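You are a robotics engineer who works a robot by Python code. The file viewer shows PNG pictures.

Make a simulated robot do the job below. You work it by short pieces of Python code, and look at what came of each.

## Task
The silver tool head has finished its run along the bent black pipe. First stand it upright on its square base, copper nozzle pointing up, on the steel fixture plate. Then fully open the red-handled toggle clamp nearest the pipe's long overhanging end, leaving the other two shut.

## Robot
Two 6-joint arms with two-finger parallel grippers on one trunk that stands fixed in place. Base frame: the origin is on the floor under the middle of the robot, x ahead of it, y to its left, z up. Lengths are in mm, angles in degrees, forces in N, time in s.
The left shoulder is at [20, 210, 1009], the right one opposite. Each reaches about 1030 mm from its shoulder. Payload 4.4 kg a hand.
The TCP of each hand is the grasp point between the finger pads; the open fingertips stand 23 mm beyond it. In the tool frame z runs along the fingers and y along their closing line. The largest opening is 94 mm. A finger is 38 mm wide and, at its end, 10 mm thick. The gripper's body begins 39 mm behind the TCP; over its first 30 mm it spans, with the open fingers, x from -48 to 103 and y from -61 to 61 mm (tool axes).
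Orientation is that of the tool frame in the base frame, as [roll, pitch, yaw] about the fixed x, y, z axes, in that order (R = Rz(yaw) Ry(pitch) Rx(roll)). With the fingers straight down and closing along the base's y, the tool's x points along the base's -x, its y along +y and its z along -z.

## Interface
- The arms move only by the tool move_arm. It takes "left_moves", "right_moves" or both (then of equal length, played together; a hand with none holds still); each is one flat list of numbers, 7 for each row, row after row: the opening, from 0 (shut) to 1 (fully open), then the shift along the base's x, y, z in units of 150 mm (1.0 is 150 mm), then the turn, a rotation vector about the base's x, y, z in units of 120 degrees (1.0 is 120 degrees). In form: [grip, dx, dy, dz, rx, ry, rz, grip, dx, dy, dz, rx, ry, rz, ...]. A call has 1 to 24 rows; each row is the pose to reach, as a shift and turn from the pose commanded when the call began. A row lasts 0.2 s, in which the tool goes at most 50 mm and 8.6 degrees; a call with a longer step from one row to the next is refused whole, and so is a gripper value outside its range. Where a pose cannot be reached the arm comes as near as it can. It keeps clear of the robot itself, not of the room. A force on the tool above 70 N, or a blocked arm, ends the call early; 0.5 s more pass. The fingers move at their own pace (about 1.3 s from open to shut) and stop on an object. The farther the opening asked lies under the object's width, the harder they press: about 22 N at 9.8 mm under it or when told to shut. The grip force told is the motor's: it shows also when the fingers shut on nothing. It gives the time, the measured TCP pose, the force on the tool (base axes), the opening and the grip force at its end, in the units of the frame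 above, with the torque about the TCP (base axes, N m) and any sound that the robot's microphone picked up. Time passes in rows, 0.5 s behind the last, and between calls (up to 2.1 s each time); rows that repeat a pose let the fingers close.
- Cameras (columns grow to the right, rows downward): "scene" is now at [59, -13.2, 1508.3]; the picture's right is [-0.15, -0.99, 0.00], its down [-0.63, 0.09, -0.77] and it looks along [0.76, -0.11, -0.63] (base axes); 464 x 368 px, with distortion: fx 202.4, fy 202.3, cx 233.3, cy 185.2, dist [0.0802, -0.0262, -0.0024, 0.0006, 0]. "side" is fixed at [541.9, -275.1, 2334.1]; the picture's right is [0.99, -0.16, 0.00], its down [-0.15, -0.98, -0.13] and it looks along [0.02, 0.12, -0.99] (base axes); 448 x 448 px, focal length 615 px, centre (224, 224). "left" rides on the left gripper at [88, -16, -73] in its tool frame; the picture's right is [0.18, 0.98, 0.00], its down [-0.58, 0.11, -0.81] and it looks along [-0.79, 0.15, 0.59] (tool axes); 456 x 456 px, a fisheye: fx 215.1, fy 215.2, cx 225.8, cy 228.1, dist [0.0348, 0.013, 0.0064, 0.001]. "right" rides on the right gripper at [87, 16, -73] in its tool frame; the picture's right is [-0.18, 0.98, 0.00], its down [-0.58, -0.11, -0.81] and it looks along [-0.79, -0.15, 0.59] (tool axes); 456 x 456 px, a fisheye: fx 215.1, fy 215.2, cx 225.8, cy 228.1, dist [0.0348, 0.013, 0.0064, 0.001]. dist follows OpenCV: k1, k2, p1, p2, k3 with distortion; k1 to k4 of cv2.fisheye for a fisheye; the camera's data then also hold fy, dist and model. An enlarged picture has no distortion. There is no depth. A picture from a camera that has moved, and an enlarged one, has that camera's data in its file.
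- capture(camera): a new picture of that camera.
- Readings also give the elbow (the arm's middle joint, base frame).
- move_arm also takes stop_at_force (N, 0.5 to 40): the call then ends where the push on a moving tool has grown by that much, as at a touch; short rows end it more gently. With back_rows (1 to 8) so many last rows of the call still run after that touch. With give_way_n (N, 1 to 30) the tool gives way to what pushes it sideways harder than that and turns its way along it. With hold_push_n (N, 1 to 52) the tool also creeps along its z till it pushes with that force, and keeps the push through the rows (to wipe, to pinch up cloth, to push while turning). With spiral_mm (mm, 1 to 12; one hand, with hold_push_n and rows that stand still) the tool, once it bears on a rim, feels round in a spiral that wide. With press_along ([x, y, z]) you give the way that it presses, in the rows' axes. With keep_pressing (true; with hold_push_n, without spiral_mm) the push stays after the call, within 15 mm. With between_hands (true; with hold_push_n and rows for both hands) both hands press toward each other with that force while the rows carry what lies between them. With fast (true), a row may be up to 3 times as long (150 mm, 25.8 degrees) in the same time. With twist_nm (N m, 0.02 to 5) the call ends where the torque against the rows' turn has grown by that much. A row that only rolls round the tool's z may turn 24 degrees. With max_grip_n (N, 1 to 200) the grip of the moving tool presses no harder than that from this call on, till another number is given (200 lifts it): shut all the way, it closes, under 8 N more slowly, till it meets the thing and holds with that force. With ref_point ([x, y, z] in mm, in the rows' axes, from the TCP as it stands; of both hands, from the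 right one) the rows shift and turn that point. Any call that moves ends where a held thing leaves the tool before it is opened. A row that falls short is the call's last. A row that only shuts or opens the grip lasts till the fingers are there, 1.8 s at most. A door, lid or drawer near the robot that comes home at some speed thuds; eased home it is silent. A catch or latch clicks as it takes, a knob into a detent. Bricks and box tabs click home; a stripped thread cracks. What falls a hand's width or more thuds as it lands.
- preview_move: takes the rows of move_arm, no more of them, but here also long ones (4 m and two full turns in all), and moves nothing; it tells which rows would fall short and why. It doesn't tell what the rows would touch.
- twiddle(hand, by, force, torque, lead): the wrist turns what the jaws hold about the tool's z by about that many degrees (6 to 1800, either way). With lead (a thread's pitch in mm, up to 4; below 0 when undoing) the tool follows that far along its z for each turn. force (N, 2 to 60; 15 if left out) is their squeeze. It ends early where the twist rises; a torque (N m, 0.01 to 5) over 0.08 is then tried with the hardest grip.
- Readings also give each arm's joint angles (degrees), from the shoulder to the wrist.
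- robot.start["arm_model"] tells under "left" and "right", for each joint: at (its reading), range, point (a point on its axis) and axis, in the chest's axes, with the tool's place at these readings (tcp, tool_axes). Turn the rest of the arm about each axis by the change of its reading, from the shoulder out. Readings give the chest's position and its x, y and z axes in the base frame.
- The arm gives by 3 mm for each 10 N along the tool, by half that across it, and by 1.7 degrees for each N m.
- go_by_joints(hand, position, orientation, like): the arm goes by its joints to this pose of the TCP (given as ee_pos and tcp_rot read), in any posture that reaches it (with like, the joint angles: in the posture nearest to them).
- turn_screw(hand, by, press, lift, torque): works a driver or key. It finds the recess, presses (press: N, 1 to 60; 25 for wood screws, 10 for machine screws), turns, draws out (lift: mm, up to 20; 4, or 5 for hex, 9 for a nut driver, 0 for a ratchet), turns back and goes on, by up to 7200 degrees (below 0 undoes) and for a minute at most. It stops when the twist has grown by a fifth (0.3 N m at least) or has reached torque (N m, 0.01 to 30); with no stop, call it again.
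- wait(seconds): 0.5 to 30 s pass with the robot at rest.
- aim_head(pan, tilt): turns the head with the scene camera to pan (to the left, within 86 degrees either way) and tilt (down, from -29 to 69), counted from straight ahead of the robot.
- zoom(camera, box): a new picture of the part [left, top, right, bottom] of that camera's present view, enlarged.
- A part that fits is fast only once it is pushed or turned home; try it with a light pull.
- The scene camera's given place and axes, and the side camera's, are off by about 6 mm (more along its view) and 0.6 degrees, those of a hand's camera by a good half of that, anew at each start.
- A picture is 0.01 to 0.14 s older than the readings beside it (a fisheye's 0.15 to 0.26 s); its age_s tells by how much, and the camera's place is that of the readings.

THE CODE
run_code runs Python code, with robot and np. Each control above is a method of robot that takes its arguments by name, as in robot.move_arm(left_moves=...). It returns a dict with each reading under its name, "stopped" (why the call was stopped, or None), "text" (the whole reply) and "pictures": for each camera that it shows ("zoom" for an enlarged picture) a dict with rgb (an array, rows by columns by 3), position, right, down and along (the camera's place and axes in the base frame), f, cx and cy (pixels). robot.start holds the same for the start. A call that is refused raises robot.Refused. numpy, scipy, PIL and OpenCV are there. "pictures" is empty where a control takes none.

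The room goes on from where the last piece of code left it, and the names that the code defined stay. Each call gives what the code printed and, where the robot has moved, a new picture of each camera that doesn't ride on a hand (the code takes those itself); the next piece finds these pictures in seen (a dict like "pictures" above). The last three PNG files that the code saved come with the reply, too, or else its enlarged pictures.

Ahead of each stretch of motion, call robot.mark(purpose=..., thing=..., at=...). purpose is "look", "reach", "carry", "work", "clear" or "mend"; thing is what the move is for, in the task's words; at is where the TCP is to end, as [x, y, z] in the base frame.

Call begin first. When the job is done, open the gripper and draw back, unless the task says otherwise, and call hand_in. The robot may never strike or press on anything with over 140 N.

Request:
begin()

```text
The code runs in /workdir/runs/start0.
time: 0.0
left_ee_pos: [592.2, 291.4, 1292.9]
left_tcp_rot: [180.0, 0.1, 180.0]
left_force: [-0.7, -0.1, 0.5]
left_wrist_torque: [0.01, -0.02, -0.02]
left_gripper_width: 93.9
left_finger_force: 0.0
left_joint angles: [-14.7, 20.2, 0.0, 74.0, -19.4, 91.0, 15.2]
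left_elbow: [215.4, 308.0, 1425.8]
right_ee_pos: [581.1, -253.7, 1294.7]
right_tcp_rot: [-179.9, 0.1, -180.0]
right_force: [-0.2, 1.0, 0.3]
right_wrist_torque: [0.03, -0.01, -0.03]
right_gripper_width: 94.0
right_finger_force: 0.0
right_joint angles: [-18.4, 19.4, 0.0, 76.9, -19.0, 90.2, 19.4]
right_elbow: [207.5, -297.1, 1430.8]
chest position: [-0.1, -1.0, 1008.2]
chest axes: [[1.0, 0.0, 0.0], [0.0, 1.0, 0.0], [0.0, 0.0, 1.0]]
head pan, tilt: [-8.5, 39.4]
at 0 s; pictures: scene, side
```

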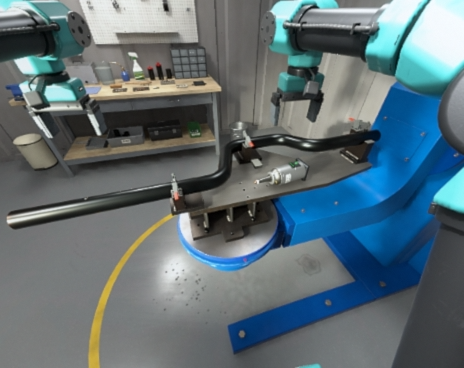

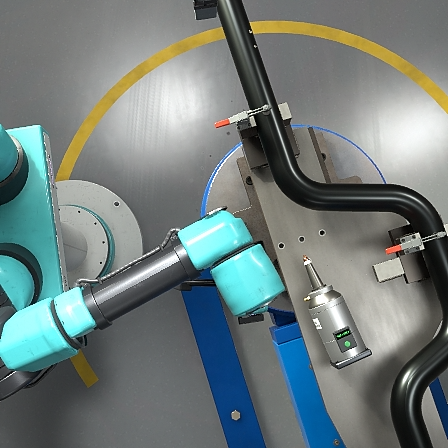

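```python
from PIL import Image
import pickle
print(robot.start.keys())
print(robot.start['arm_model'])
def save(p,n,s=1):
    im=Image.fromarray(np.asarray(p['rgb']).astype('uint8'))
    if s!=1: im=im.resize((int(im.width*s),int(im.height*s)),Image.LANCZOS)
    im.save(n)
z1=robot.zoom(camera='side',box=[275,245,405,375])['pictures']['zoom']
z2=robot.zoom(camera='scene',box=[240,140,320,210])['pictures']['zoom']
z3=robot.zoom(camera='side',box=[200,80,310,190])['pictures']['zoom']
for i,z in enumerate([z1,z2,z3]):
    print({k:(v if k!='rgb' else v.shape) for k,v in z.items()})
    save(z,f'z{i}.png',2)
```

```text
dict_keys(['stopped', 'text', 'time', 'left_ee_pos', 'left_tcp_rot', 'left_force', 'left_wrist_torque', 'left_gripper_width', 'left_finger_force', 'left_joint angles', 'left_elbow', 'right_ee_pos', 'right_tcp_rot', 'right_force', 'right_wrist_torque', 'right_gripper_width', 'right_finger_force', 'right_joint angles', 'right_elbow', 'chest position', 'chest axes', 'head pan, tilt', 'pictures', 'arm_model'])
{'left': {'at': [-14.69, 20.23, 0.0, 73.98, -19.36, 91.0, 15.23], 'range': [[-129.0, 129.0], [-84.0, 118.0], [0.0, 0.0], [2.0, 147.0], [-164.0, 164.0], [-115.0, 115.0], [-172.0, 172.0]], 'point': [[20.0, 148.4, -167.7], [20.0, 209.6, 0.0], [66.9, 243.2, 127.9], [213.6, 307.5, 416.2], [330.9, 289.7, 457.0], [592.4, 291.7, 461.5], [592.5, 291.6, 391.5]], 'axis': [[0.0, 0.3429, 0.9394], [0.2536, 0.9087, -0.3317], [0.0, 0.0, 0.0], [0.2536, 0.9087, -0.3317], [-0.9647, 0.2628, -0.0177], [0.2628, 0.9649, -0.0002], [-0.0002, 0.0003, 1.0]], 'slides': [False, False, False, False, False, False, False], 'tcp': [592.5, 291.6, 284.5], 'tool_axes': [[-1.0, 0.0002, -0.0002], [0.0002, 1.0, -0.0003], [0.0002, -0.0003, -1.0]]}, 'right': {'at': [-18.4, 19.41, 0.0, 76.91, -18.98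, 90.24, 19.42], 'range': [[-129.0, 129.0], [-84.0, 118.0], [0.0, 0.0], [2.0, 147.0], [-164.0, 164.0], [-115.0, 115.0], [-172.0, 172.0]], 'point': [[20.0, -148.4, -167.7], [20.0, -209.6, 0.0], [64.2, -241.2, 129.3], [204.2, -298.6, 422.5], [320.2, -271.8, 461.7], [581.3, -254.7, 462.8], [581.3, -254.7, 392.8]], 'axis': [[0.0, 0.3429, -0.9394], [-0.3157, 0.8913, 0.3254], [0.0, 0.0, 0.0], [-0.3157, 0.8913, 0.3254], [0.9431, 0.3325, 0.0041], [-0.3325, 0.9431, 0.0001], [-0.0001, 0.0001, -1.0]], 'slides': [False, False, False, False, False, False, False], 'tcp': [581.3, -254.7, 285.8], 'tool_axes': [[-1.0, -0.0001, 0.0001], [-0.0001, 1.0, 0.0001], [-0.0001, 0.0001, -1.0]]}}
{'position': array([ 541.9, -275.1, 2334.1]), 'right': array([ 0.9878, -0.1559,  0.    ]), 'down': array([-0.1547, -0.98  , -0.1254]), 'along': array([ 0.0196,  0.1239, -0.9921]), 'f': 2120.9, 'cx': -175.8, 'cy': -72.4, 'age_s': 0.096, 'rgb': (448, 448, 3)}
{'position': array([  59. ,  -13.2, 1508.3]), 'right': array([-0.1478, -0.989 ,  0.    ]), 'down': array([-0.6272,  0.0937, -0.7732]), 'along': array([ 0.7647, -0.1142, -0.6342]), 'f': 1084.1, 'cx': -14.8, 'cy': 240.8, 'age_s': 0.115, 'rgb': (374, 464, 3)}
{'position': array([ 541.9, -275.1, 2334.1]), 'right': array([ 0.9878, -0.1559,  0.    ]), 'down': array([-0.1547, -0.98  , -0.1254]), 'along': array([ 0.0196,  0.1239, -0.9921]), 'f': 2506.5, 'cx': 97.7, 'cy': 586.5, 'age_s': 0.096, 'rgb': (448, 448, 3)}
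at 0 s; pictures: z0.png, z1.png, z2.png
```

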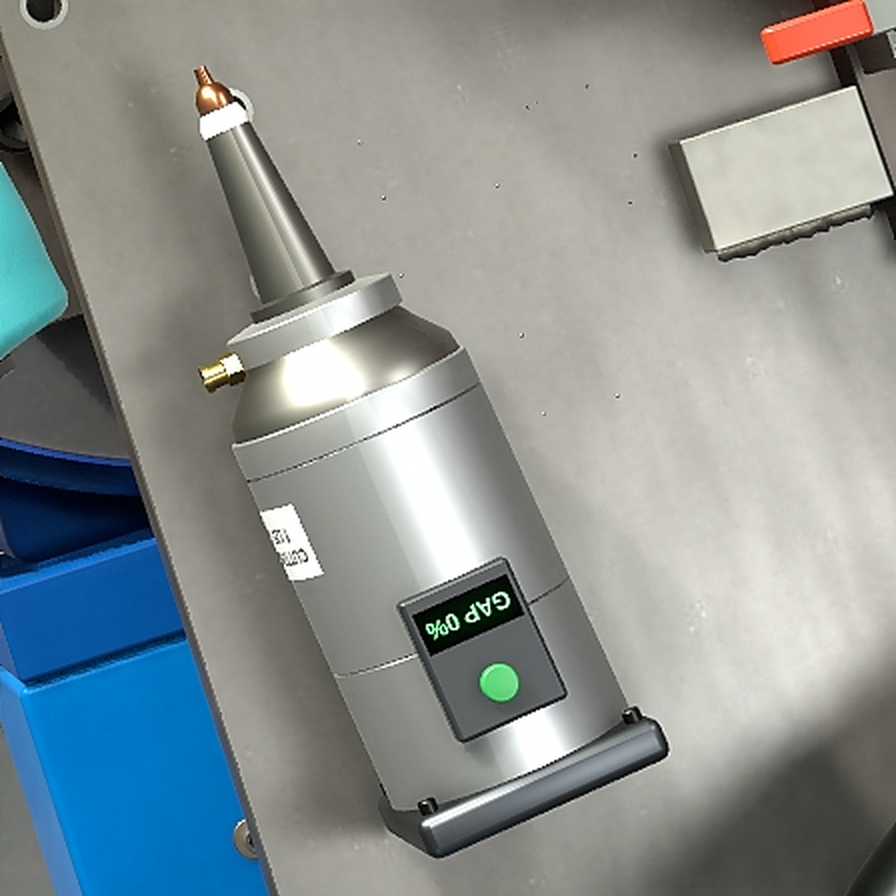

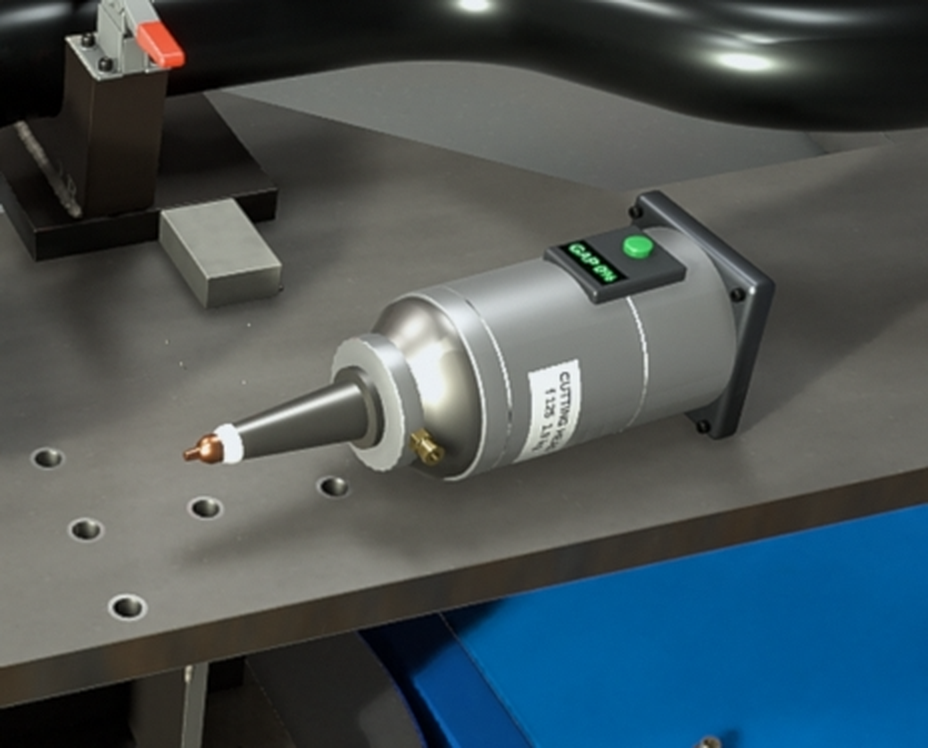

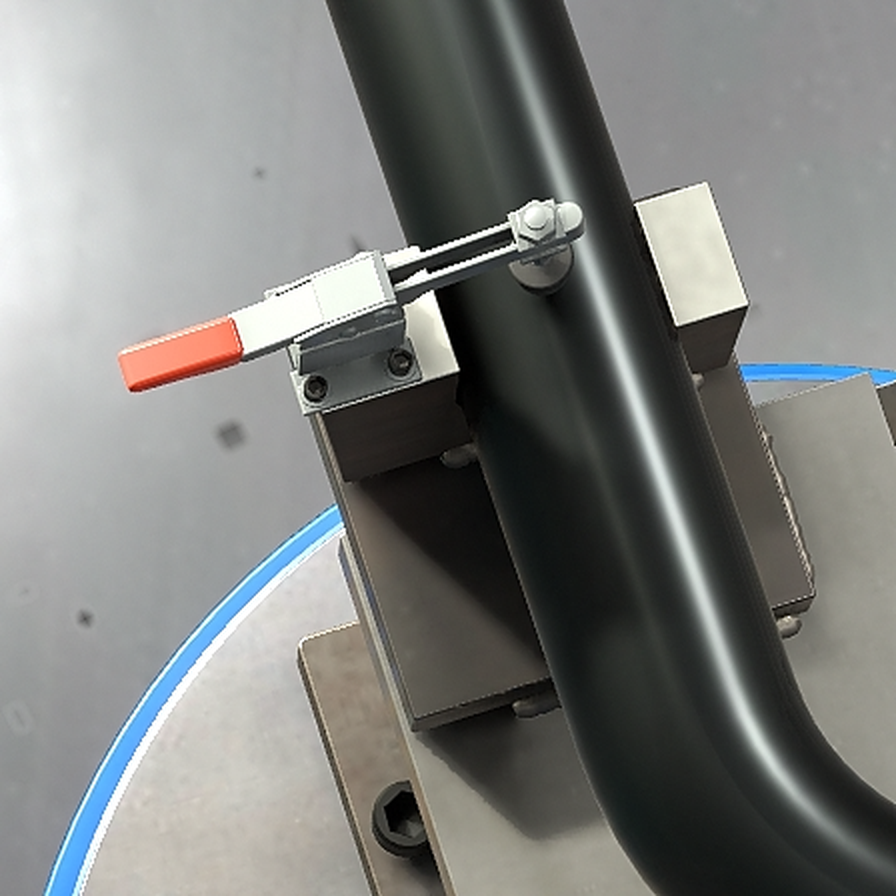

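```python
def ray(p,u,v,s=1):
    u=(u+0.5)/s-0.5 if s!=1 else u; v=(v+0.5)/s-0.5 if s!=1 else v
    d=np.array(p['along'])+np.array(p['right'])*(u-p['cx'])/p['f']+np.array(p['down'])*(v-p['cy'])/p['f']
    return np.array(p['position'],float),d/np.linalg.norm(d)
def tri(*rs):
    A=np.zeros((3,3));b=np.zeros(3)
    for o,d in rs:
        M=np.eye(3)-np.outer(d,d);A+=M;b+=M@o
    x=np.linalg.solve(A,b)
    e=[np.linalg.norm(np.cross(x-o,d)) for o,d in rs]
    return x.round(1),np.round(e,1)
def onz(r,z):
    o,d=r;return (o+d*(z-o[2])/d[2]).round(1)
def proj(p,x,s=1):
    d=np.array(x)-p['position'];a=d@p['along']
    return ((np.array([p['cx']+p['f']*(d@p['right'])/a,p['cy']+p['f']*(d@p['down'])/a])+0.5)*s-0.5).round(1)
pairs={'tip':((200,68),(186,455)),'button':((499,682),(638,245)),'brass':((204,378),(435,455)),
'topnear corner':((432,850),(768,287)),'topfar':((662,745),(653,196)),'screw near':((427,803),(737,295)),'screw far':((631,713),(635,212)),
'block1':((679,144),(207,277)),'block2':((715,251),(281,265)),'block3':((856,87),(161,212)),'block4':((890,195),(233,199)),'hole':((45,6),(127,606)),'hole2':((236,106),(205,508))}
for k,(a,b) in pairs.items(): print(k,tri(ray(z1,*a,2),ray(z2,*b,2)))
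z4=robot.zoom(camera='scene',box=[155,168,205,218])['pictures']['zoom']
z5=robot.zoom(camera='scene',box=[262,158,302,190])['pictures']['zoom']
z6=robot.zoom(camera='scene',box=[160,100,390,280])['pictures']['zoom']
save(z4,'a.png',2);save(z5,'b.png',2);save(z6,'c.png',2)
```

```text
tip (array([ 735.2, -201.5,  951.9]), array([2.1, 2.1]))
button (array([ 786.3, -406.1, 1001.7]), array([2.6, 2.6]))
brass (array([ 718.5, -301.2,  953.5]), array([2.9, 2.9]))
topnear corner (array([ 758. , -453.6,  994.4]), array([2.4, 2.4]))
topfar (array([ 834.1, -433.7,  994.1]), array([2.7, 2.7]))
screw near (array([ 759.2, -440.4,  991.1]), array([3.1, 3.1]))
screw far (array([ 827.1, -423. ,  991.2]), array([2.7, 2.7]))
block1 (array([ 890.4, -249.2,  931.4]), array([1.4, 1.4]))
block2 (array([ 895.3, -286.1,  931.5]), array([1.9, 1.9]))
block3 (array([ 952.1, -240.1,  930.1]), array([1.8, 1.8]))
block4 (array([ 955.6, -277.2,  932.1]), array([2.1, 2.1]))
hole (array([ 693.2, -170.3,  910. ]), array([1.9, 1.9]))
hole2 (array([ 750.5, -214.8,  909.4]), array([3.4, 3.4]))
at 0 s; pictures: a.png, b.png, c.png
```

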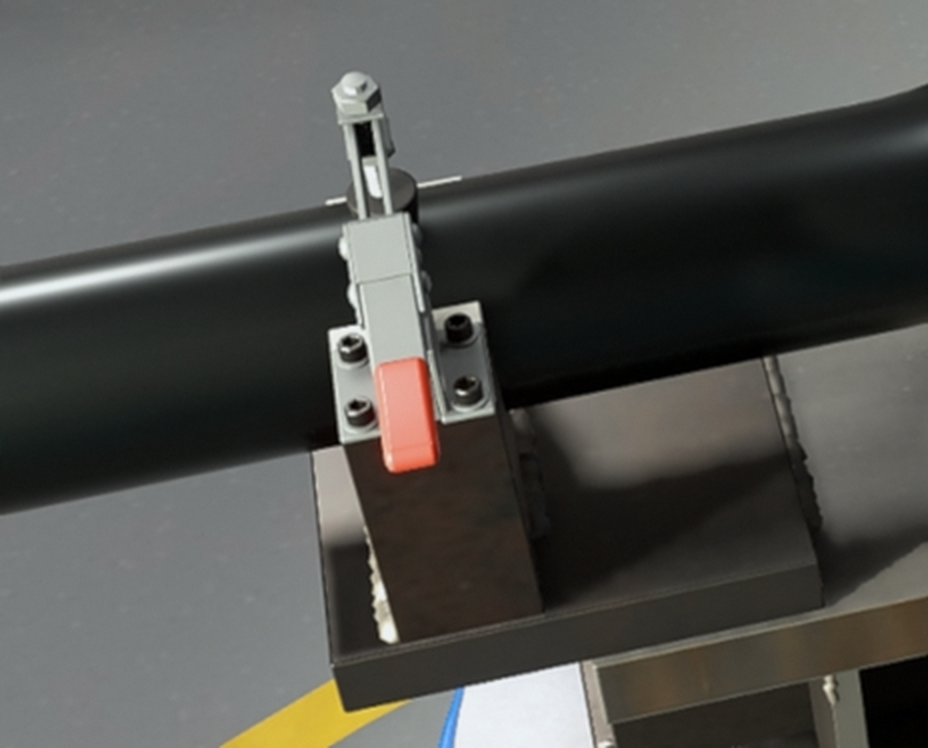

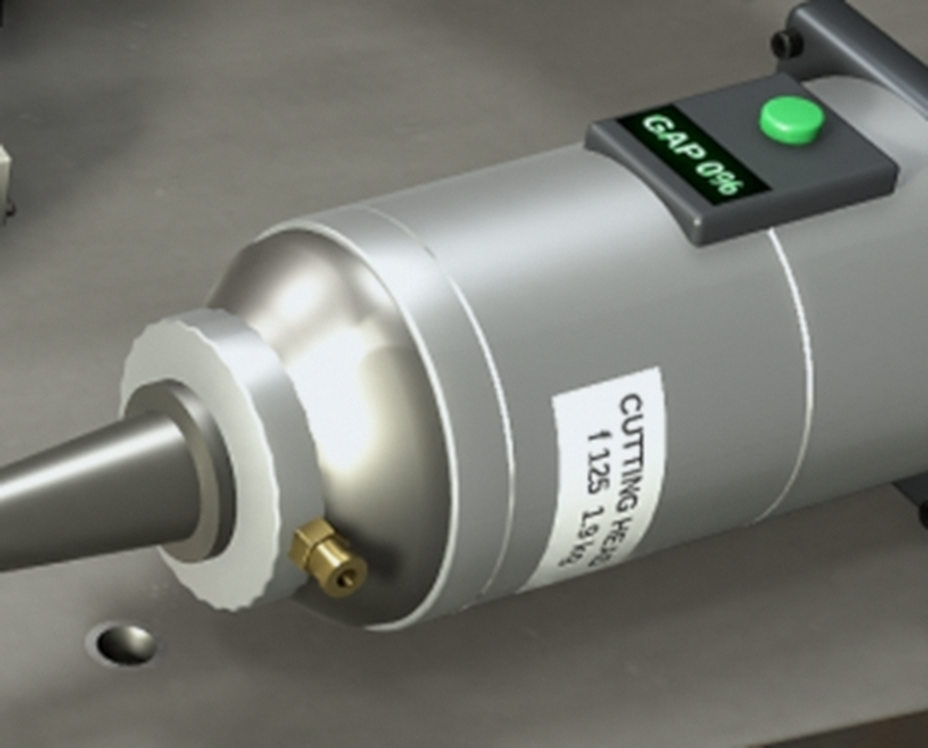

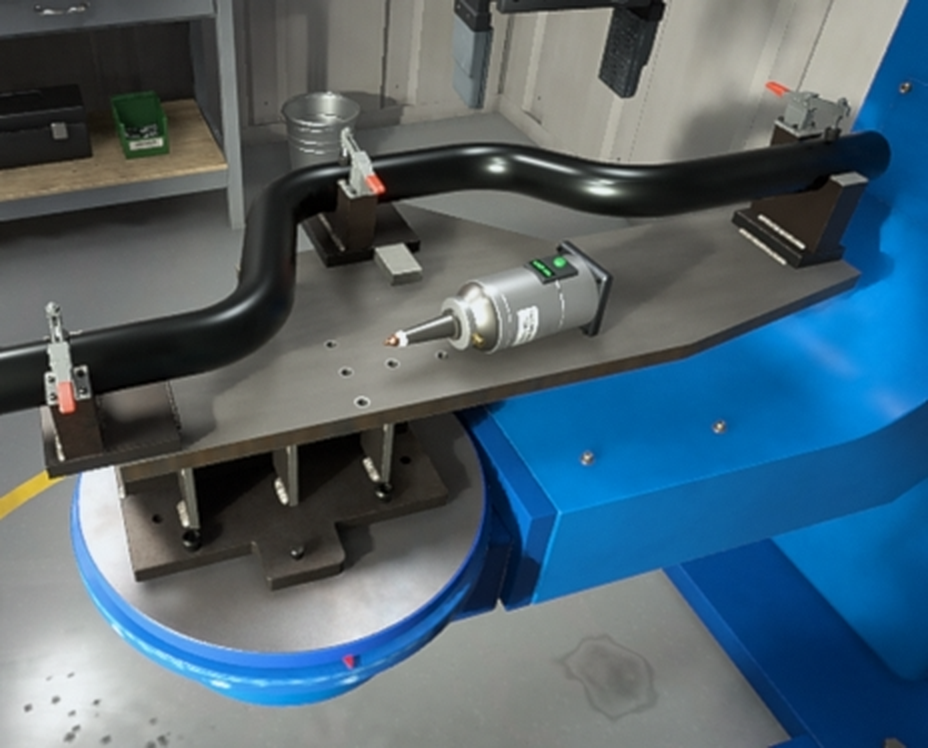

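```python
g1=robot.zoom(camera='scene',box=[245,0,365,135])['pictures']['zoom']
g2=robot.zoom(camera='scene',box=[0,0,140,150])['pictures']['zoom']
cr=robot.capture(camera='right')['pictures']['right']
cl=robot.capture(camera='left')['pictures']['left']
print({k:(v if k!='rgb' else v.shape) for k,v in cr.items()})
save(g1,'a.png',2);save(g2,'b.png',2)
Image.fromarray(np.hstack([cl['rgb'],cr['rgb']])).resize((1824,912),Image.LANCZOS).save('c.png')
pairs={'red end top L':((119,353),(388,465)),'red end top R':((127,384),(436,459)),'red start L':((229,317),(378,363)),'red start R':((238,350),(424,358)),'screw nearR':((315,386),(467,385)),'screw farR':((400,360),(458,322)),'top far L':((376,252),(345,224)),'top far R':((390,300),(407,213)),'spindle':((535,215),(354,81)),'seamL':((311,279),(357,283)),'seamR':((322,320),(411,275))}
for k,(a,b) in pairs.items(): print(k,tri(ray(z3,*a,2),ray(z4,*b,2)))
```

```text
{'position': array([ 493. , -238.5, 1366.9]), 'right': array([1.837e-01, 9.830e-01, 8.000e-04]), 'down': array([ 0.5822, -0.1095,  0.8057]), 'along': array([ 0.7921, -0.1475, -0.5924]), 'f': 215.1, 'cx': 225.8, 'cy': 228.1, 'fy': 215.2, 'dist': array([0.0348, 0.013 , 0.0064, 0.001 ]), 'model': 'fisheye', 'age_s': 0.213, 'rgb': (456, 456, 3)}
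red end top L (array([ 581.6,  107. , 1038.4]), array([0.3, 0.3]))
red end top R (array([ 582.3,   97.3, 1038.4]), array([1.2, 1.2]))
red start L (array([ 611.8,  110.6, 1043.3]), array([0.4, 0.4]))
red start R (array([ 612.7,  100.8, 1042.8]), array([0.9, 0.9]))
screw nearR (array([ 633.2,   96.1, 1015.6]), array([0.5, 0.5]))
screw farR (array([ 657. ,   99.4, 1016.1]), array([0.6, 0.6]))
top far L (array([ 652.3,  119.2, 1053.4]), array([0.1, 0.1]))
top far R (array([ 653.7,  105.1, 1054. ]), array([0.6, 0.6]))
spindle (array([ 693.8,  118.4, 1065.8]), array([0.5, 0.5]))
seamL (array([ 634.5,  115.8, 1049.3]), array([0.2, 0.2]))
seamR (array([ 635.5,  103.8, 1049.5]), array([0.6, 0.6]))
at 0 s; pictures: a.png, b.png, c.png
```

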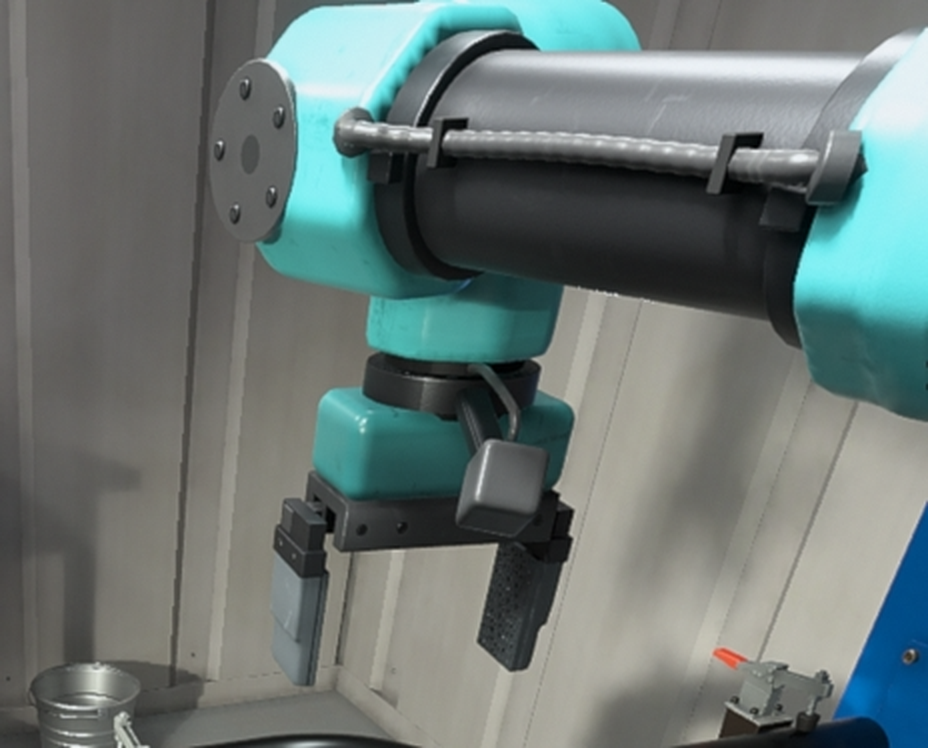

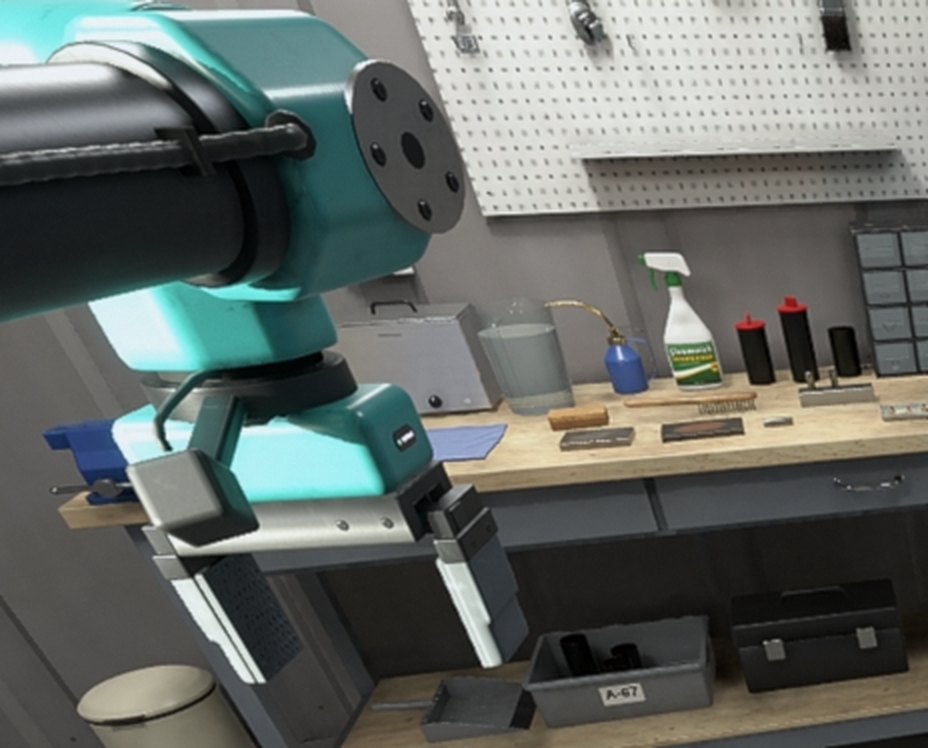

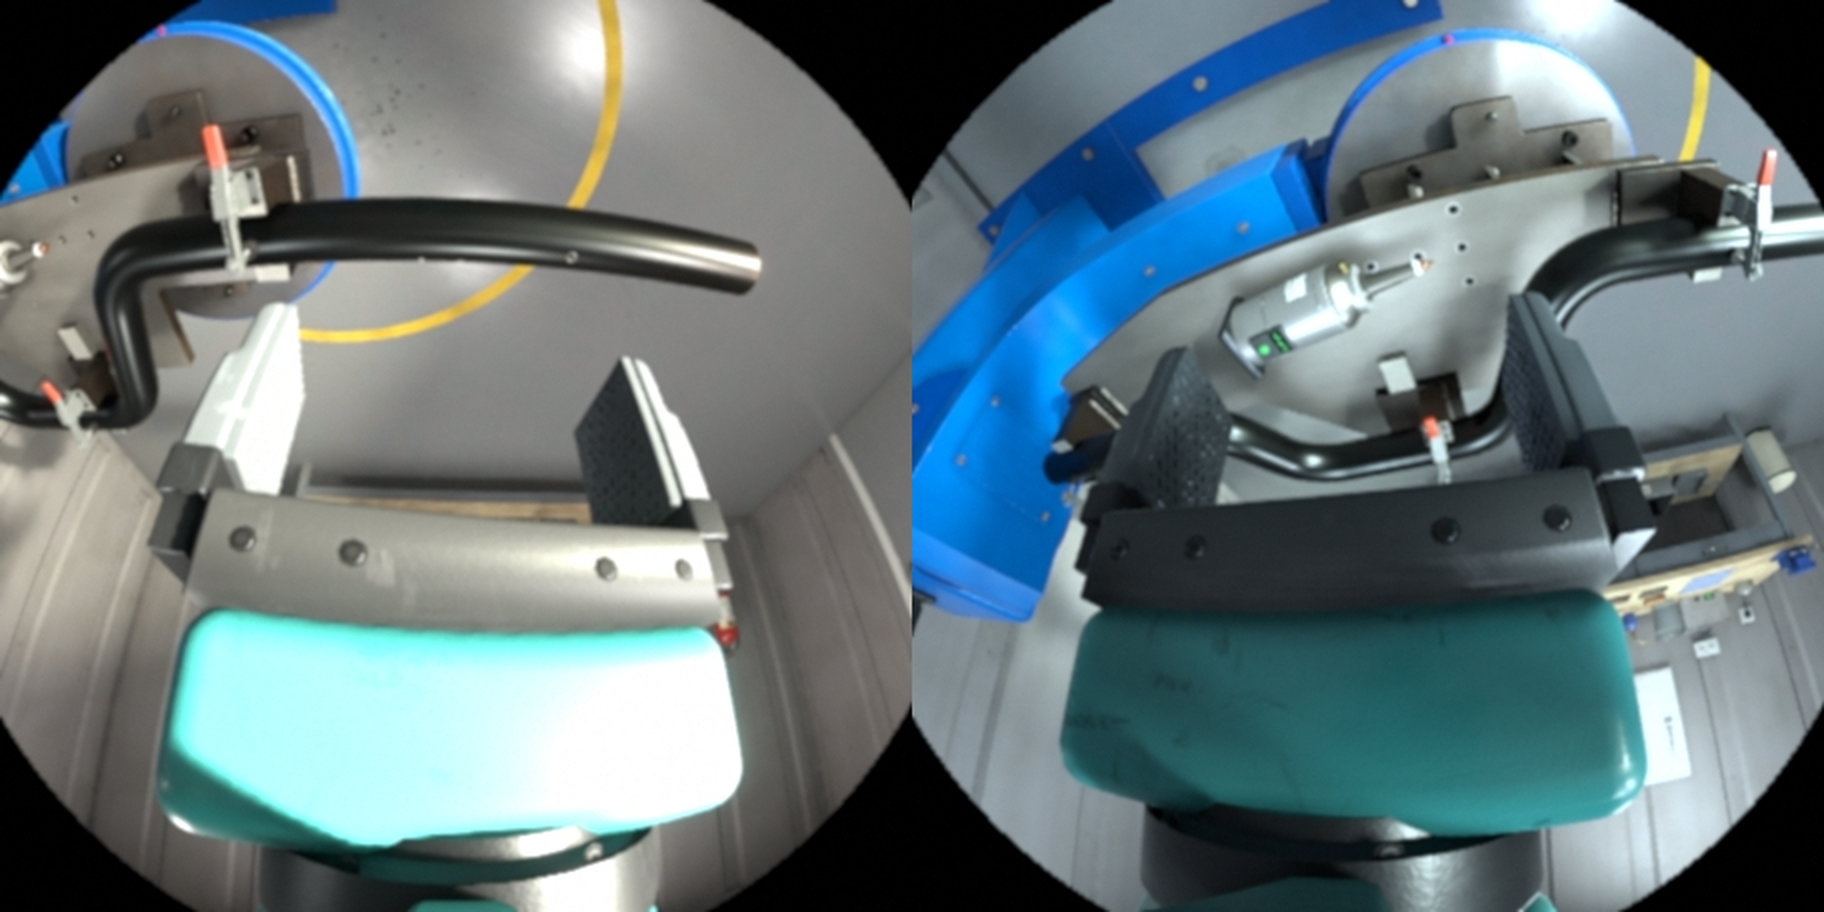

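```python
r1=robot.zoom(camera='right',box=[145,85,290,205])['pictures']['zoom']
r2=robot.zoom(camera='right',box=[375,65,452,145])['pictures']['zoom']
s3=robot.zoom(camera='scene',box=[345,112,375,138])['pictures']['zoom']
for z in (r1,r2,s3): print({k:(v if k!='rgb' else v.shape) for k,v in z.items()})
save(r1,'a.png',2);save(r2,'b.png',2);save(s3,'c.png',2)
```

```text
{'position': array([ 493. , -238.5, 1366.9]), 'right': array([1.837e-01, 9.830e-01, 8.000e-04]), 'down': array([ 0.5822, -0.1095,  0.8057]), 'along': array([ 0.7921, -0.1475, -0.5924]), 'f': 564.2, 'cx': 255.9, 'cy': 484.9, 'age_s': 0.213, 'rgb': (456, 456, 3)}
{'position': array([ 493. , -238.5, 1366.9]), 'right': array([1.837e-01, 9.830e-01, 8.000e-04]), 'down': array([ 0.5822, -0.1095,  0.8057]), 'along': array([ 0.7921, -0.1475, -0.5924]), 'f': 273.1, 'cx': -129.8, 'cy': 585.4, 'age_s': 0.213, 'rgb': (456, 456, 3)}
{'position': array([  59. ,  -13.2, 1508.3]), 'right': array([-0.1478, -0.989 ,  0.    ]), 'down': array([-0.6272,  0.0937, -0.7732]), 'along': array([ 0.7647, -0.1142, -0.6342]), 'f': 2965.7, 'cx': -1563.1, 'cy': 1038.3, 'age_s': 0.115, 'rgb': (374, 464, 3)}
at 0 s; pictures: a.png, b.png, c.png
```

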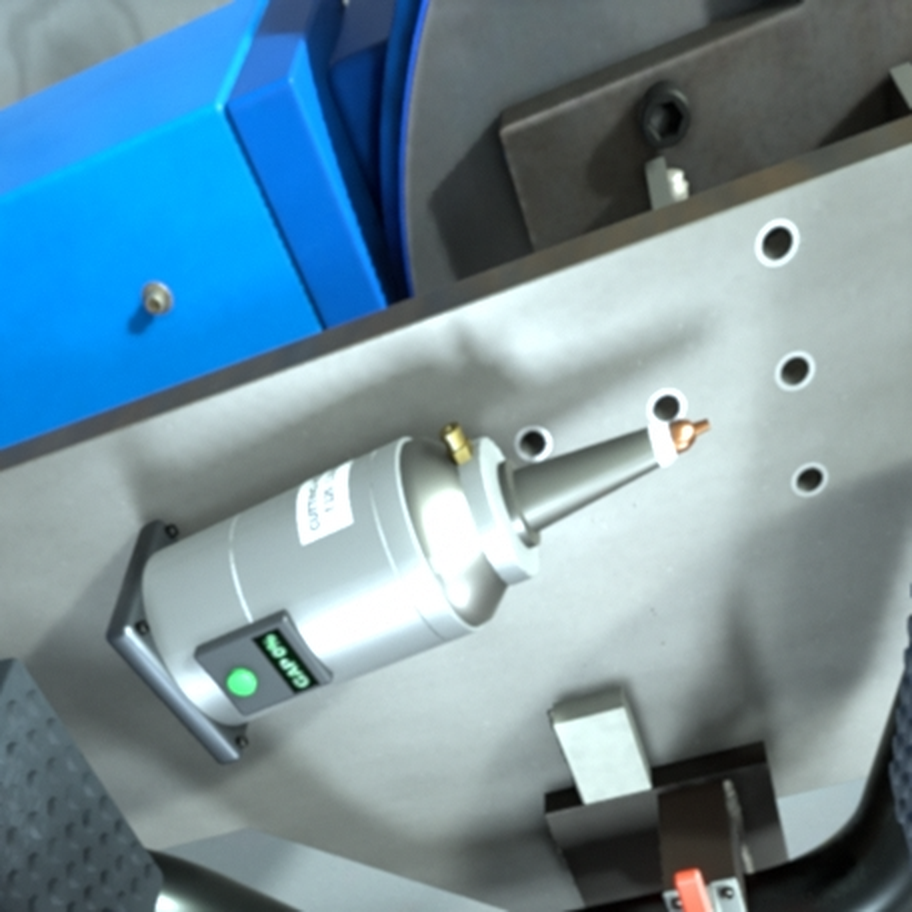

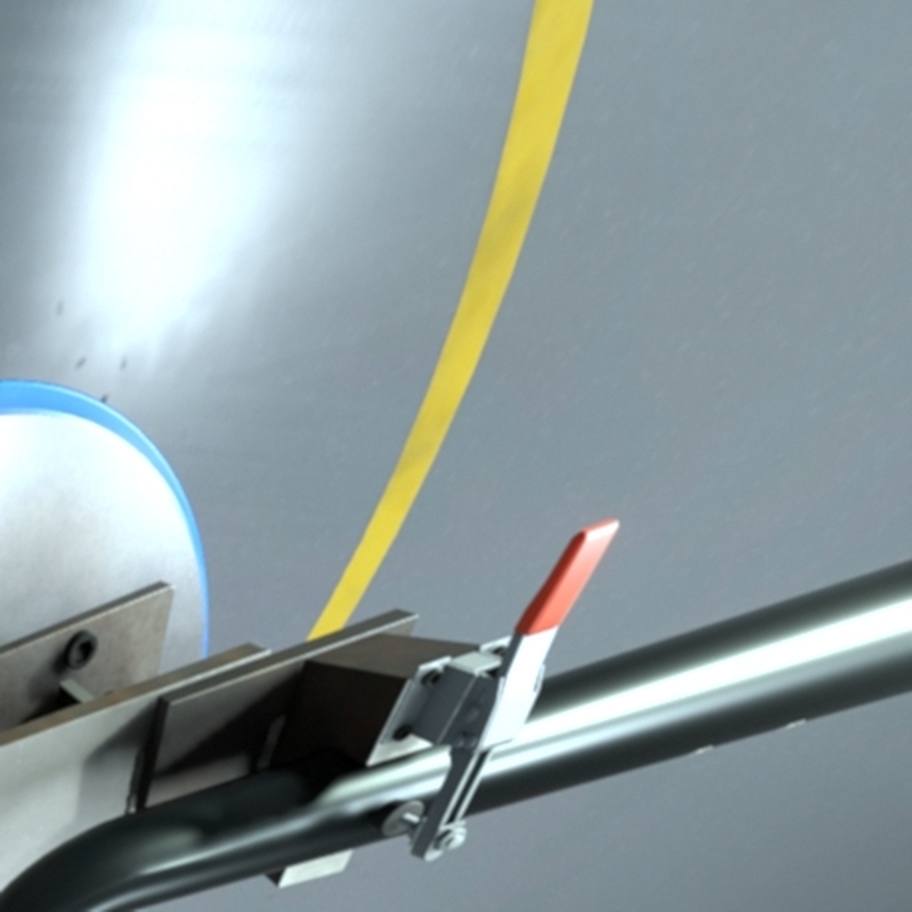

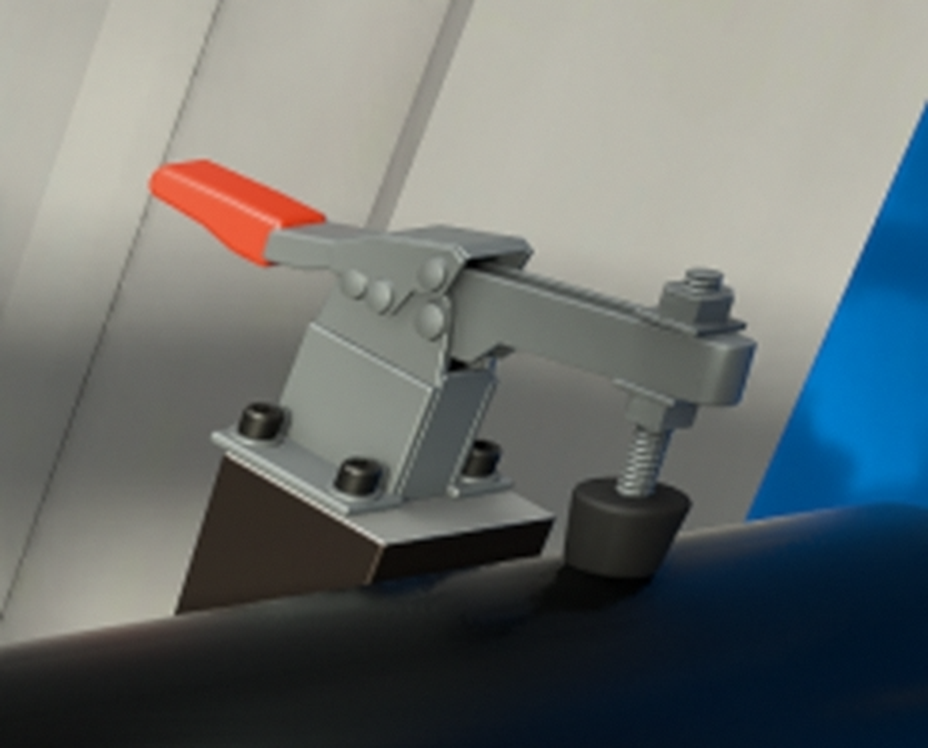

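```python
from scipy.spatial.transform import Rotation as Rot, Slerp
from scipy.optimize import least_squares
np.set_printoptions(suppress=True,precision=2,linewidth=160)
def Rof(rpy): return Rot.from_euler('xyz',rpy,degrees=True)
# views: name -> (pic, camera id, scale)
views={'z1':(z1,'side',2),'z2':(z2,'scene',2),'z3':(z3,'side',2),'z4':(z4,'scene',2),'r1':(r1,'right',2),'r2':(r2,'right',2)}
obs={'tip':{'z1':(200,68),'z2':(186,455),'r1':(708,425)},
'button':{'z1':(499,682),'z2':(638,244),'r1':(241,683)},
'brass':{'z1':(202,378),'z2':(435,455),'r1':(450,428)},
'screwN':{'z1':(427,803),'z2':(737,295),'r1':(143,627)},
'screwF':{'z1':(631,711),'z2':(635,212),'r1':(243,742)},
'screwB':{'z2':(702,427),'r1':(173,531)},
'block1':{'z1':(679,144),'z2':(207,277),'r1':(627,707)},
'block2':{'z1':(715,251),'z2':(281,265),'r1':(553,725)},
'block3':{'z1':(856,87),'z2':(161,212),'r1':(652,787)},
'block4':{'z1':(890,195),'z2':(233,199),'r1':(585,803)},
'h1':{'z1':(44,5),'z2':(127,606),'r1':(777,243)},
'h2':{'z1':(234,106),'z2':(205,508),'r1':(666,406)},
'h3':{'z2':(86,529),'r1':(795,370)},
'h4':{'z2':(47,457),'r1':(810,479)},
'h5':{'z2':(333,486),'r1':(533,443)},
'cs1':{'z3':(315,386),'z4':(467,385),'r2':(434,678)},
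'cs2':{'z3':(400,360),'z4':(458,322),'r2':(404,733)},
'spindle':{'z3':(535,215),'z4':(354,81),'r2':(454,840)},
'tfL':{'z3':(376,252),'z4':(345,224)},'tfR':{'z3':(390,300),'z4':(407,213)},
}
cams=['side','scene','right','left']
def corr(p,c):
    M=np.array([p['right'],p['down'],p['along']]).T
    q=dict(p);q['position']=p['position']+M@c[:3]
    M2=M@Rot.from_rotvec(np.radians(c[3:])).as_matrix()
    q['right'],q['down'],q['along']=M2.T
    return q
def projf(p,x,s):
    d=np.array(x)-p['position'];a=d@p['along']
    return (np.stack([p['cx']+p['f']*(d@p['right'])/a,p['cy']+p['f']*(d@p['down'])/a],-1)+0.5)*s-0.5
def BA(verbose=True):
    names=list(obs)
    X0=np.array([tri(*[ray(views[v][0],*uv,views[v][2]) for v,uv in obs[n].items()])[0] for n in names])
    sig={'side':[3.5,3.5,6,.35,.35,.35],'scene':[3.5,3.5,6,.35,.35,.35],'right':[2,2,3,.22,.22,.22],'left':[2,2,3,.22,.22,.22]}
    hv=[v for v in views if views[v][1] in('left','right')]
    keys=sorted(set(tuple(views[v][0]['position']) for v in hv))
    nk=len(keys)
    def unpack(x):
        C={c:x[6*i:6*i+6] for i,c in enumerate(cams)}
        E=x[24:24+6*nk].reshape(nk,6)
        V={}
        for v,(p,c,s) in views.items():
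            cc=C[c].copy()
            if v in hv: cc=cc+E[keys.index(tuple(p['position']))]
            V[v]=corr(p,cc)
        return C,E,V,x[24+6*nk:].reshape(-1,3)
    def res(x):
        C,E,V,X=unpack(x);r=[]
        for c in cams:r+=list(C[c]/sig[c])
        r+=list((E/[.5,.5,.5,.1,.1,.1]).ravel())
        for n,P in zip(names,X):
            for v,uv in obs[n].items(): r+=list((projf(V[v],P,views[v][2])-uv)/2.0)
        return np.array(r)
    s=least_squares(res,np.r_[np.zeros(24+6*nk),X0.ravel()],loss='soft_l1')
    C,E,V,X=unpack(s.x)
    if verbose:
        print('cost',s.cost);[print(c,C[c]) for c in cams]
        for n,P in zip(names,X):print(n,P,[np.round(np.linalg.norm(projf(V[v],P,views[v][2])-uv),1).item() for v,uv in obs[n].items()])
    return C,V,dict(zip(names,X))
C,V,X=BA()
zp=np.mean([X[h][2] for h in('h1','h2','h3','h4','h5')]);print('plate',zp)
for uv in[(232,447),(466,349),(337,677),(567,578),(390,800),(625,705)]:print(uv,onz(ray(V['z1'],*uv,2),zp+42))
print('edge',[onz(ray(V['z2'],*uv,2),zp) for uv in[(0,668),(927,471)]])
z6c=corr(z6,C['scene'])
print('plate',[onz(ray(z6c,*uv,2),zp) for uv in[(692,343),(860,270),(420,203),(600,232),(735,202)]])
def FK(hand,q):
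    m=robot.start['arm_model'][hand];R=np.eye(3);t=np.zeros(3);pts=[];axs=[]
    for i in range(7):
        p=np.array(m['point'][i]);a=np.array(m['axis'][i])
        pts.append(R@p+t);axs.append(R@a)
        if np.linalg.norm(a)<.5: continue
        Ri=Rot.from_rotvec(a/np.linalg.norm(a)*np.radians(q[i]-m['at'][i])).as_matrix()
        t=t+R@(p-Ri@p);R=R@Ri
    ch=np.array(robot.start['chest position'])
    return R@np.array(m['tcp'])+t+ch,R@np.array(m['tool_axes']).T,np.array(pts)+ch,np.array(axs)
def IK(hand,P,Rm,q0):
    def r(q):
        p,R,_,_=FK(hand,q);return np.r_[p-P,200*Rot.from_matrix(R@Rm.T).as_rotvec(),q[2]]
    s=least_squares(r,q0);return s.x,s.cost
def az(a):return np.array([np.cos(np.radians(a)),np.sin(np.radians(a)),0])
def frame(x,z):
    z=np.array(z,float);z/=np.linalg.norm(z);x=np.array(x,float);x=x-z*(x@z);x/=np.linalg.norm(x);return np.array([x,np.cross(z,x),z]).T
up=np.array([0,0,1.])
qg,c=IK('right',[775,-362,965],frame(az(104),-up),robot.start['right_joint angles']);print(qg,c)
for ph in(104,80,60,40,20):
    q,c=IK('right',[805,-390,997],frame(up,az(ph)),qg if ph==104 else q);_,_,pts,axs=FK('right',q);print(ph,q,round(c,2),'elbow',pts[3],'wrist',pts[5],axs[5])
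```

```text
cost 11.769721396324107
side [ 0.22  1.29 -0.55 -0.16 -0.14  0.21]
scene [-0.46  5.73  8.25 -0.61  0.03  0.17]
right [ 0.26  1.07 -1.34 -0.09  0.09 -0.1 ]
left [ 0. -0. -0. -0. -0.  0.]
tip [ 734.54 -203.95  931.91] [0.5, 0.5, 0.9]
button [ 786.7  -411.3   979.99] [0.4, 1.1, 0.7]
brass [ 716.93 -304.34  933.37] [0.6, 0.9, 0.3]
screwN [ 759.25 -445.97  968.92] [0.6, 0.2, 0.6]
screwF [ 828.25 -428.28  968.41] [0.7, 0.6, 0.5]
screwB [ 759.71 -446.64  897.16] [0.5, 0.5]
block1 [ 892.11 -252.44  908.05] [2.9, 0.8, 3.8]
block2 [ 897.27 -290.32  907.79] [0.6, 1.0, 0.8]
block3 [ 955.01 -243.67  905.63] [1.0, 0.1, 2.3]
block4 [ 958.73 -281.4   907.43] [0.2, 0.4, 0.8]
h1 [ 691.17 -171.96  890.9 ] [0.3, 0.2, 0.4]
h2 [ 748.91 -217.62  888.34] [4.5, 2.0, 3.4]
h3 [ 740.56 -164.4   891.1 ] [0.1, 0.1]
h4 [ 791.14 -156.73  890.62] [0.1, 0.1]
h5 [ 751.95 -276.25  891.01] [0.6, 0.6]
cs1 [ 631.18   95.93 1000.45] [0.6, 0.4, 1.2]
cs2 [ 655.28   99.31 1000.34] [0.1, 0.1, 0.1]
spindle [ 692.99  118.29 1049.49] [1.4, 0.5, 1.4]
tfL [ 650.6   119.13 1038.19] [1.0, 0.8]
tfR [ 652.06  104.91 1038.71] [0.7, 0.6]
plate 890.3936425282548
(232, 447) [ 723.  -327.8  932.4]
(466, 349) [ 804.4 -308.7  932.4]
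(337, 677) [ 743.7 -406.2  932.4]
(567, 578) [ 823.4 -386.8  932.4]
(390, 800) [ 753.6 -447.5  932.4]
(625, 705) [ 834.4 -429.8  932.4]
edge [array([ 664.3, -115. ,  890.4]), array([ 723. , -536.5,  890.4])]
plate [array([ 730.2, -564.6,  890.4]), array([ 835.2, -850.1,  890.4]), array([1086.2, -338.9,  890.4]), array([ 972.5, -560.8,  890.4]), array([1019.6, -785.8,  890.4])]
[  2.33  51.39  -0.    61.49 -21.72  67.79  82.1 ] 3.499746295629216e-26
104 [ 21.4   77.66  -0.     0.9   73.26 119.63  94.11] 1101.15 elbow [ 453.4  -390.71 1006.13] wrist [ 788.9  -551.03  997.9 ] [-0.07 -0.    1.  ]
80 [ 22.75  84.28   0.   -14.93  75.01 107.69 102.56] 0.0 elbow [ 452.8  -383.03  951.41] wrist [ 774.27 -564.31  997.02] [-0.21  0.04  0.98]
60 [ 22.7   97.91   0.   -46.09  71.02  93.89 118.54] 0.0 elbow [ 442.01 -340.43  849.03] wrist [ 716.5  -543.29  997.02] [-0.41  0.24  0.88]
40 [ 20.21 105.83  -0.   -62.64  57.83  79.13 127.94] 0.0 elbow [ 431.59 -295.64  799.29] wrist [ 669.41 -503.77  997.02] [-0.4   0.47  0.79]
20 [ 15.52 111.78  -0.   -72.16  38.47  64.39 137.52] 0.0 elbow [ 423.66 -243.29  770.98] wrist [ 638.67 -450.54  997.01] [-0.25  0.69  0.68]
at 0 s; pictures: none, as the robot has not moved
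```

```python
def IK(hand,P,Rm,q0):
    rg=np.array(robot.start['arm_model'][hand]['range'],float);rg[2]=[-1,1]
    def r(q):
        p,R,_,_=FK(hand,q);return np.r_[p-P,200*Rot.from_matrix(R@Rm.T).as_rotvec(),q[2]]
    s=least_squares(r,np.clip(q0,rg[:,0]+.01,rg[:,1]-.01),bounds=(rg[:,0],rg[:,1]));return s.x,s.cost
for Pp in([800,-380,980],[780,-300,980]):
  for ph in(104,80,60,40,20):
    q,c=IK('right',Pp,frame(up,az(ph)),qg if ph==104 else q);_,_,pts,axs=FK('right',q);print(ph,q,round(c,2),'elbow',pts[3],'wrist',pts[5],axs[5])
l1=robot.zoom(camera='left',box=[80,55,165,145])['pictures']['zoom']
l2=robot.zoom(camera='left',box=[0,85,70,200])['pictures']['zoom']
save(l1,'a.png',2);save(l2,'b.png',2)
z7=robot.zoom(camera='side',box=[260,200,448,448])['pictures']['zoom'];save(z7,'c.png',2)
```

```text
104 [ 20.87  74.93   0.     9.83  69.23 115.    87.17] 989.36 elbow [ 451.81 -393.36 1028.7 ] wrist [ 789.66 -542.6   983.51] [0.05 0.02 1.  ]
80 [ 22.2   68.63  -0.    23.77  69.47 100.04  80.13] 0.0 elbow [ 436.98 -415.74 1073.99] wrist [ 769.27 -554.31  980.02] [ 0.17 -0.03  0.99]
60 [23.02 56.81 -0.   50.66 75.71 77.01 65.13] 0.0 elbow [ 400.77 -438.58 1160.94] wrist [ 711.51 -533.29  980.02] [ 0.36 -0.21  0.91]
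40 [23.28 50.25 -0.   67.13 91.22 59.05 49.9 ] 0.0 elbow [ 374.3  -445.52 1207.15] wrist [ 664.42 -493.78  980.02] [ 0.41 -0.49  0.76]
20 [ 23.05  46.74   0.    79.84 117.55  48.45  26.88] 0.0 elbow [ 359.14 -445.84 1231.69] wrist [ 633.68 -440.55  980.02] [ 0.31 -0.84  0.45]
104 [ 15.85  72.69  -0.    19.14  66.66 115.    81.89] 75.18 elbow [ 461.14 -362.52 1059.12] wrist [ 808.87 -470.37  981.63] [0.14 0.04 0.99]
80 [17.57 60.23  0.   46.82 69.13 90.56 68.01] 0.0 elbow [ 426.31 -398.87 1148.74] wrist [ 749.27 -474.31  980.02] [ 0.37 -0.06  0.93]
60 [18.49 52.54  0.   64.71 79.94 70.84 56.11] 0.0 elbow [ 395.6  -414.97 1201.7 ] wrist [ 691.51 -453.29  980.02] [ 0.48 -0.28  0.83]
40 [18.8  47.67  0.   78.38 99.31 56.03 39.26] 0.0 elbow [ 373.35 -421.17 1234.24] wrist [ 644.42 -413.78  980.02] [ 0.5  -0.59  0.63]
20 [ 18.36  45.38  -0.    90.15 128.74  50.39  14.46] 0.0 elbow [ 363.15 -420.25 1250.25] wrist [ 613.68 -360.55  980.02] [ 0.33 -0.91  0.25]
at 0 s; pictures: a.png, b.png, c.png
```

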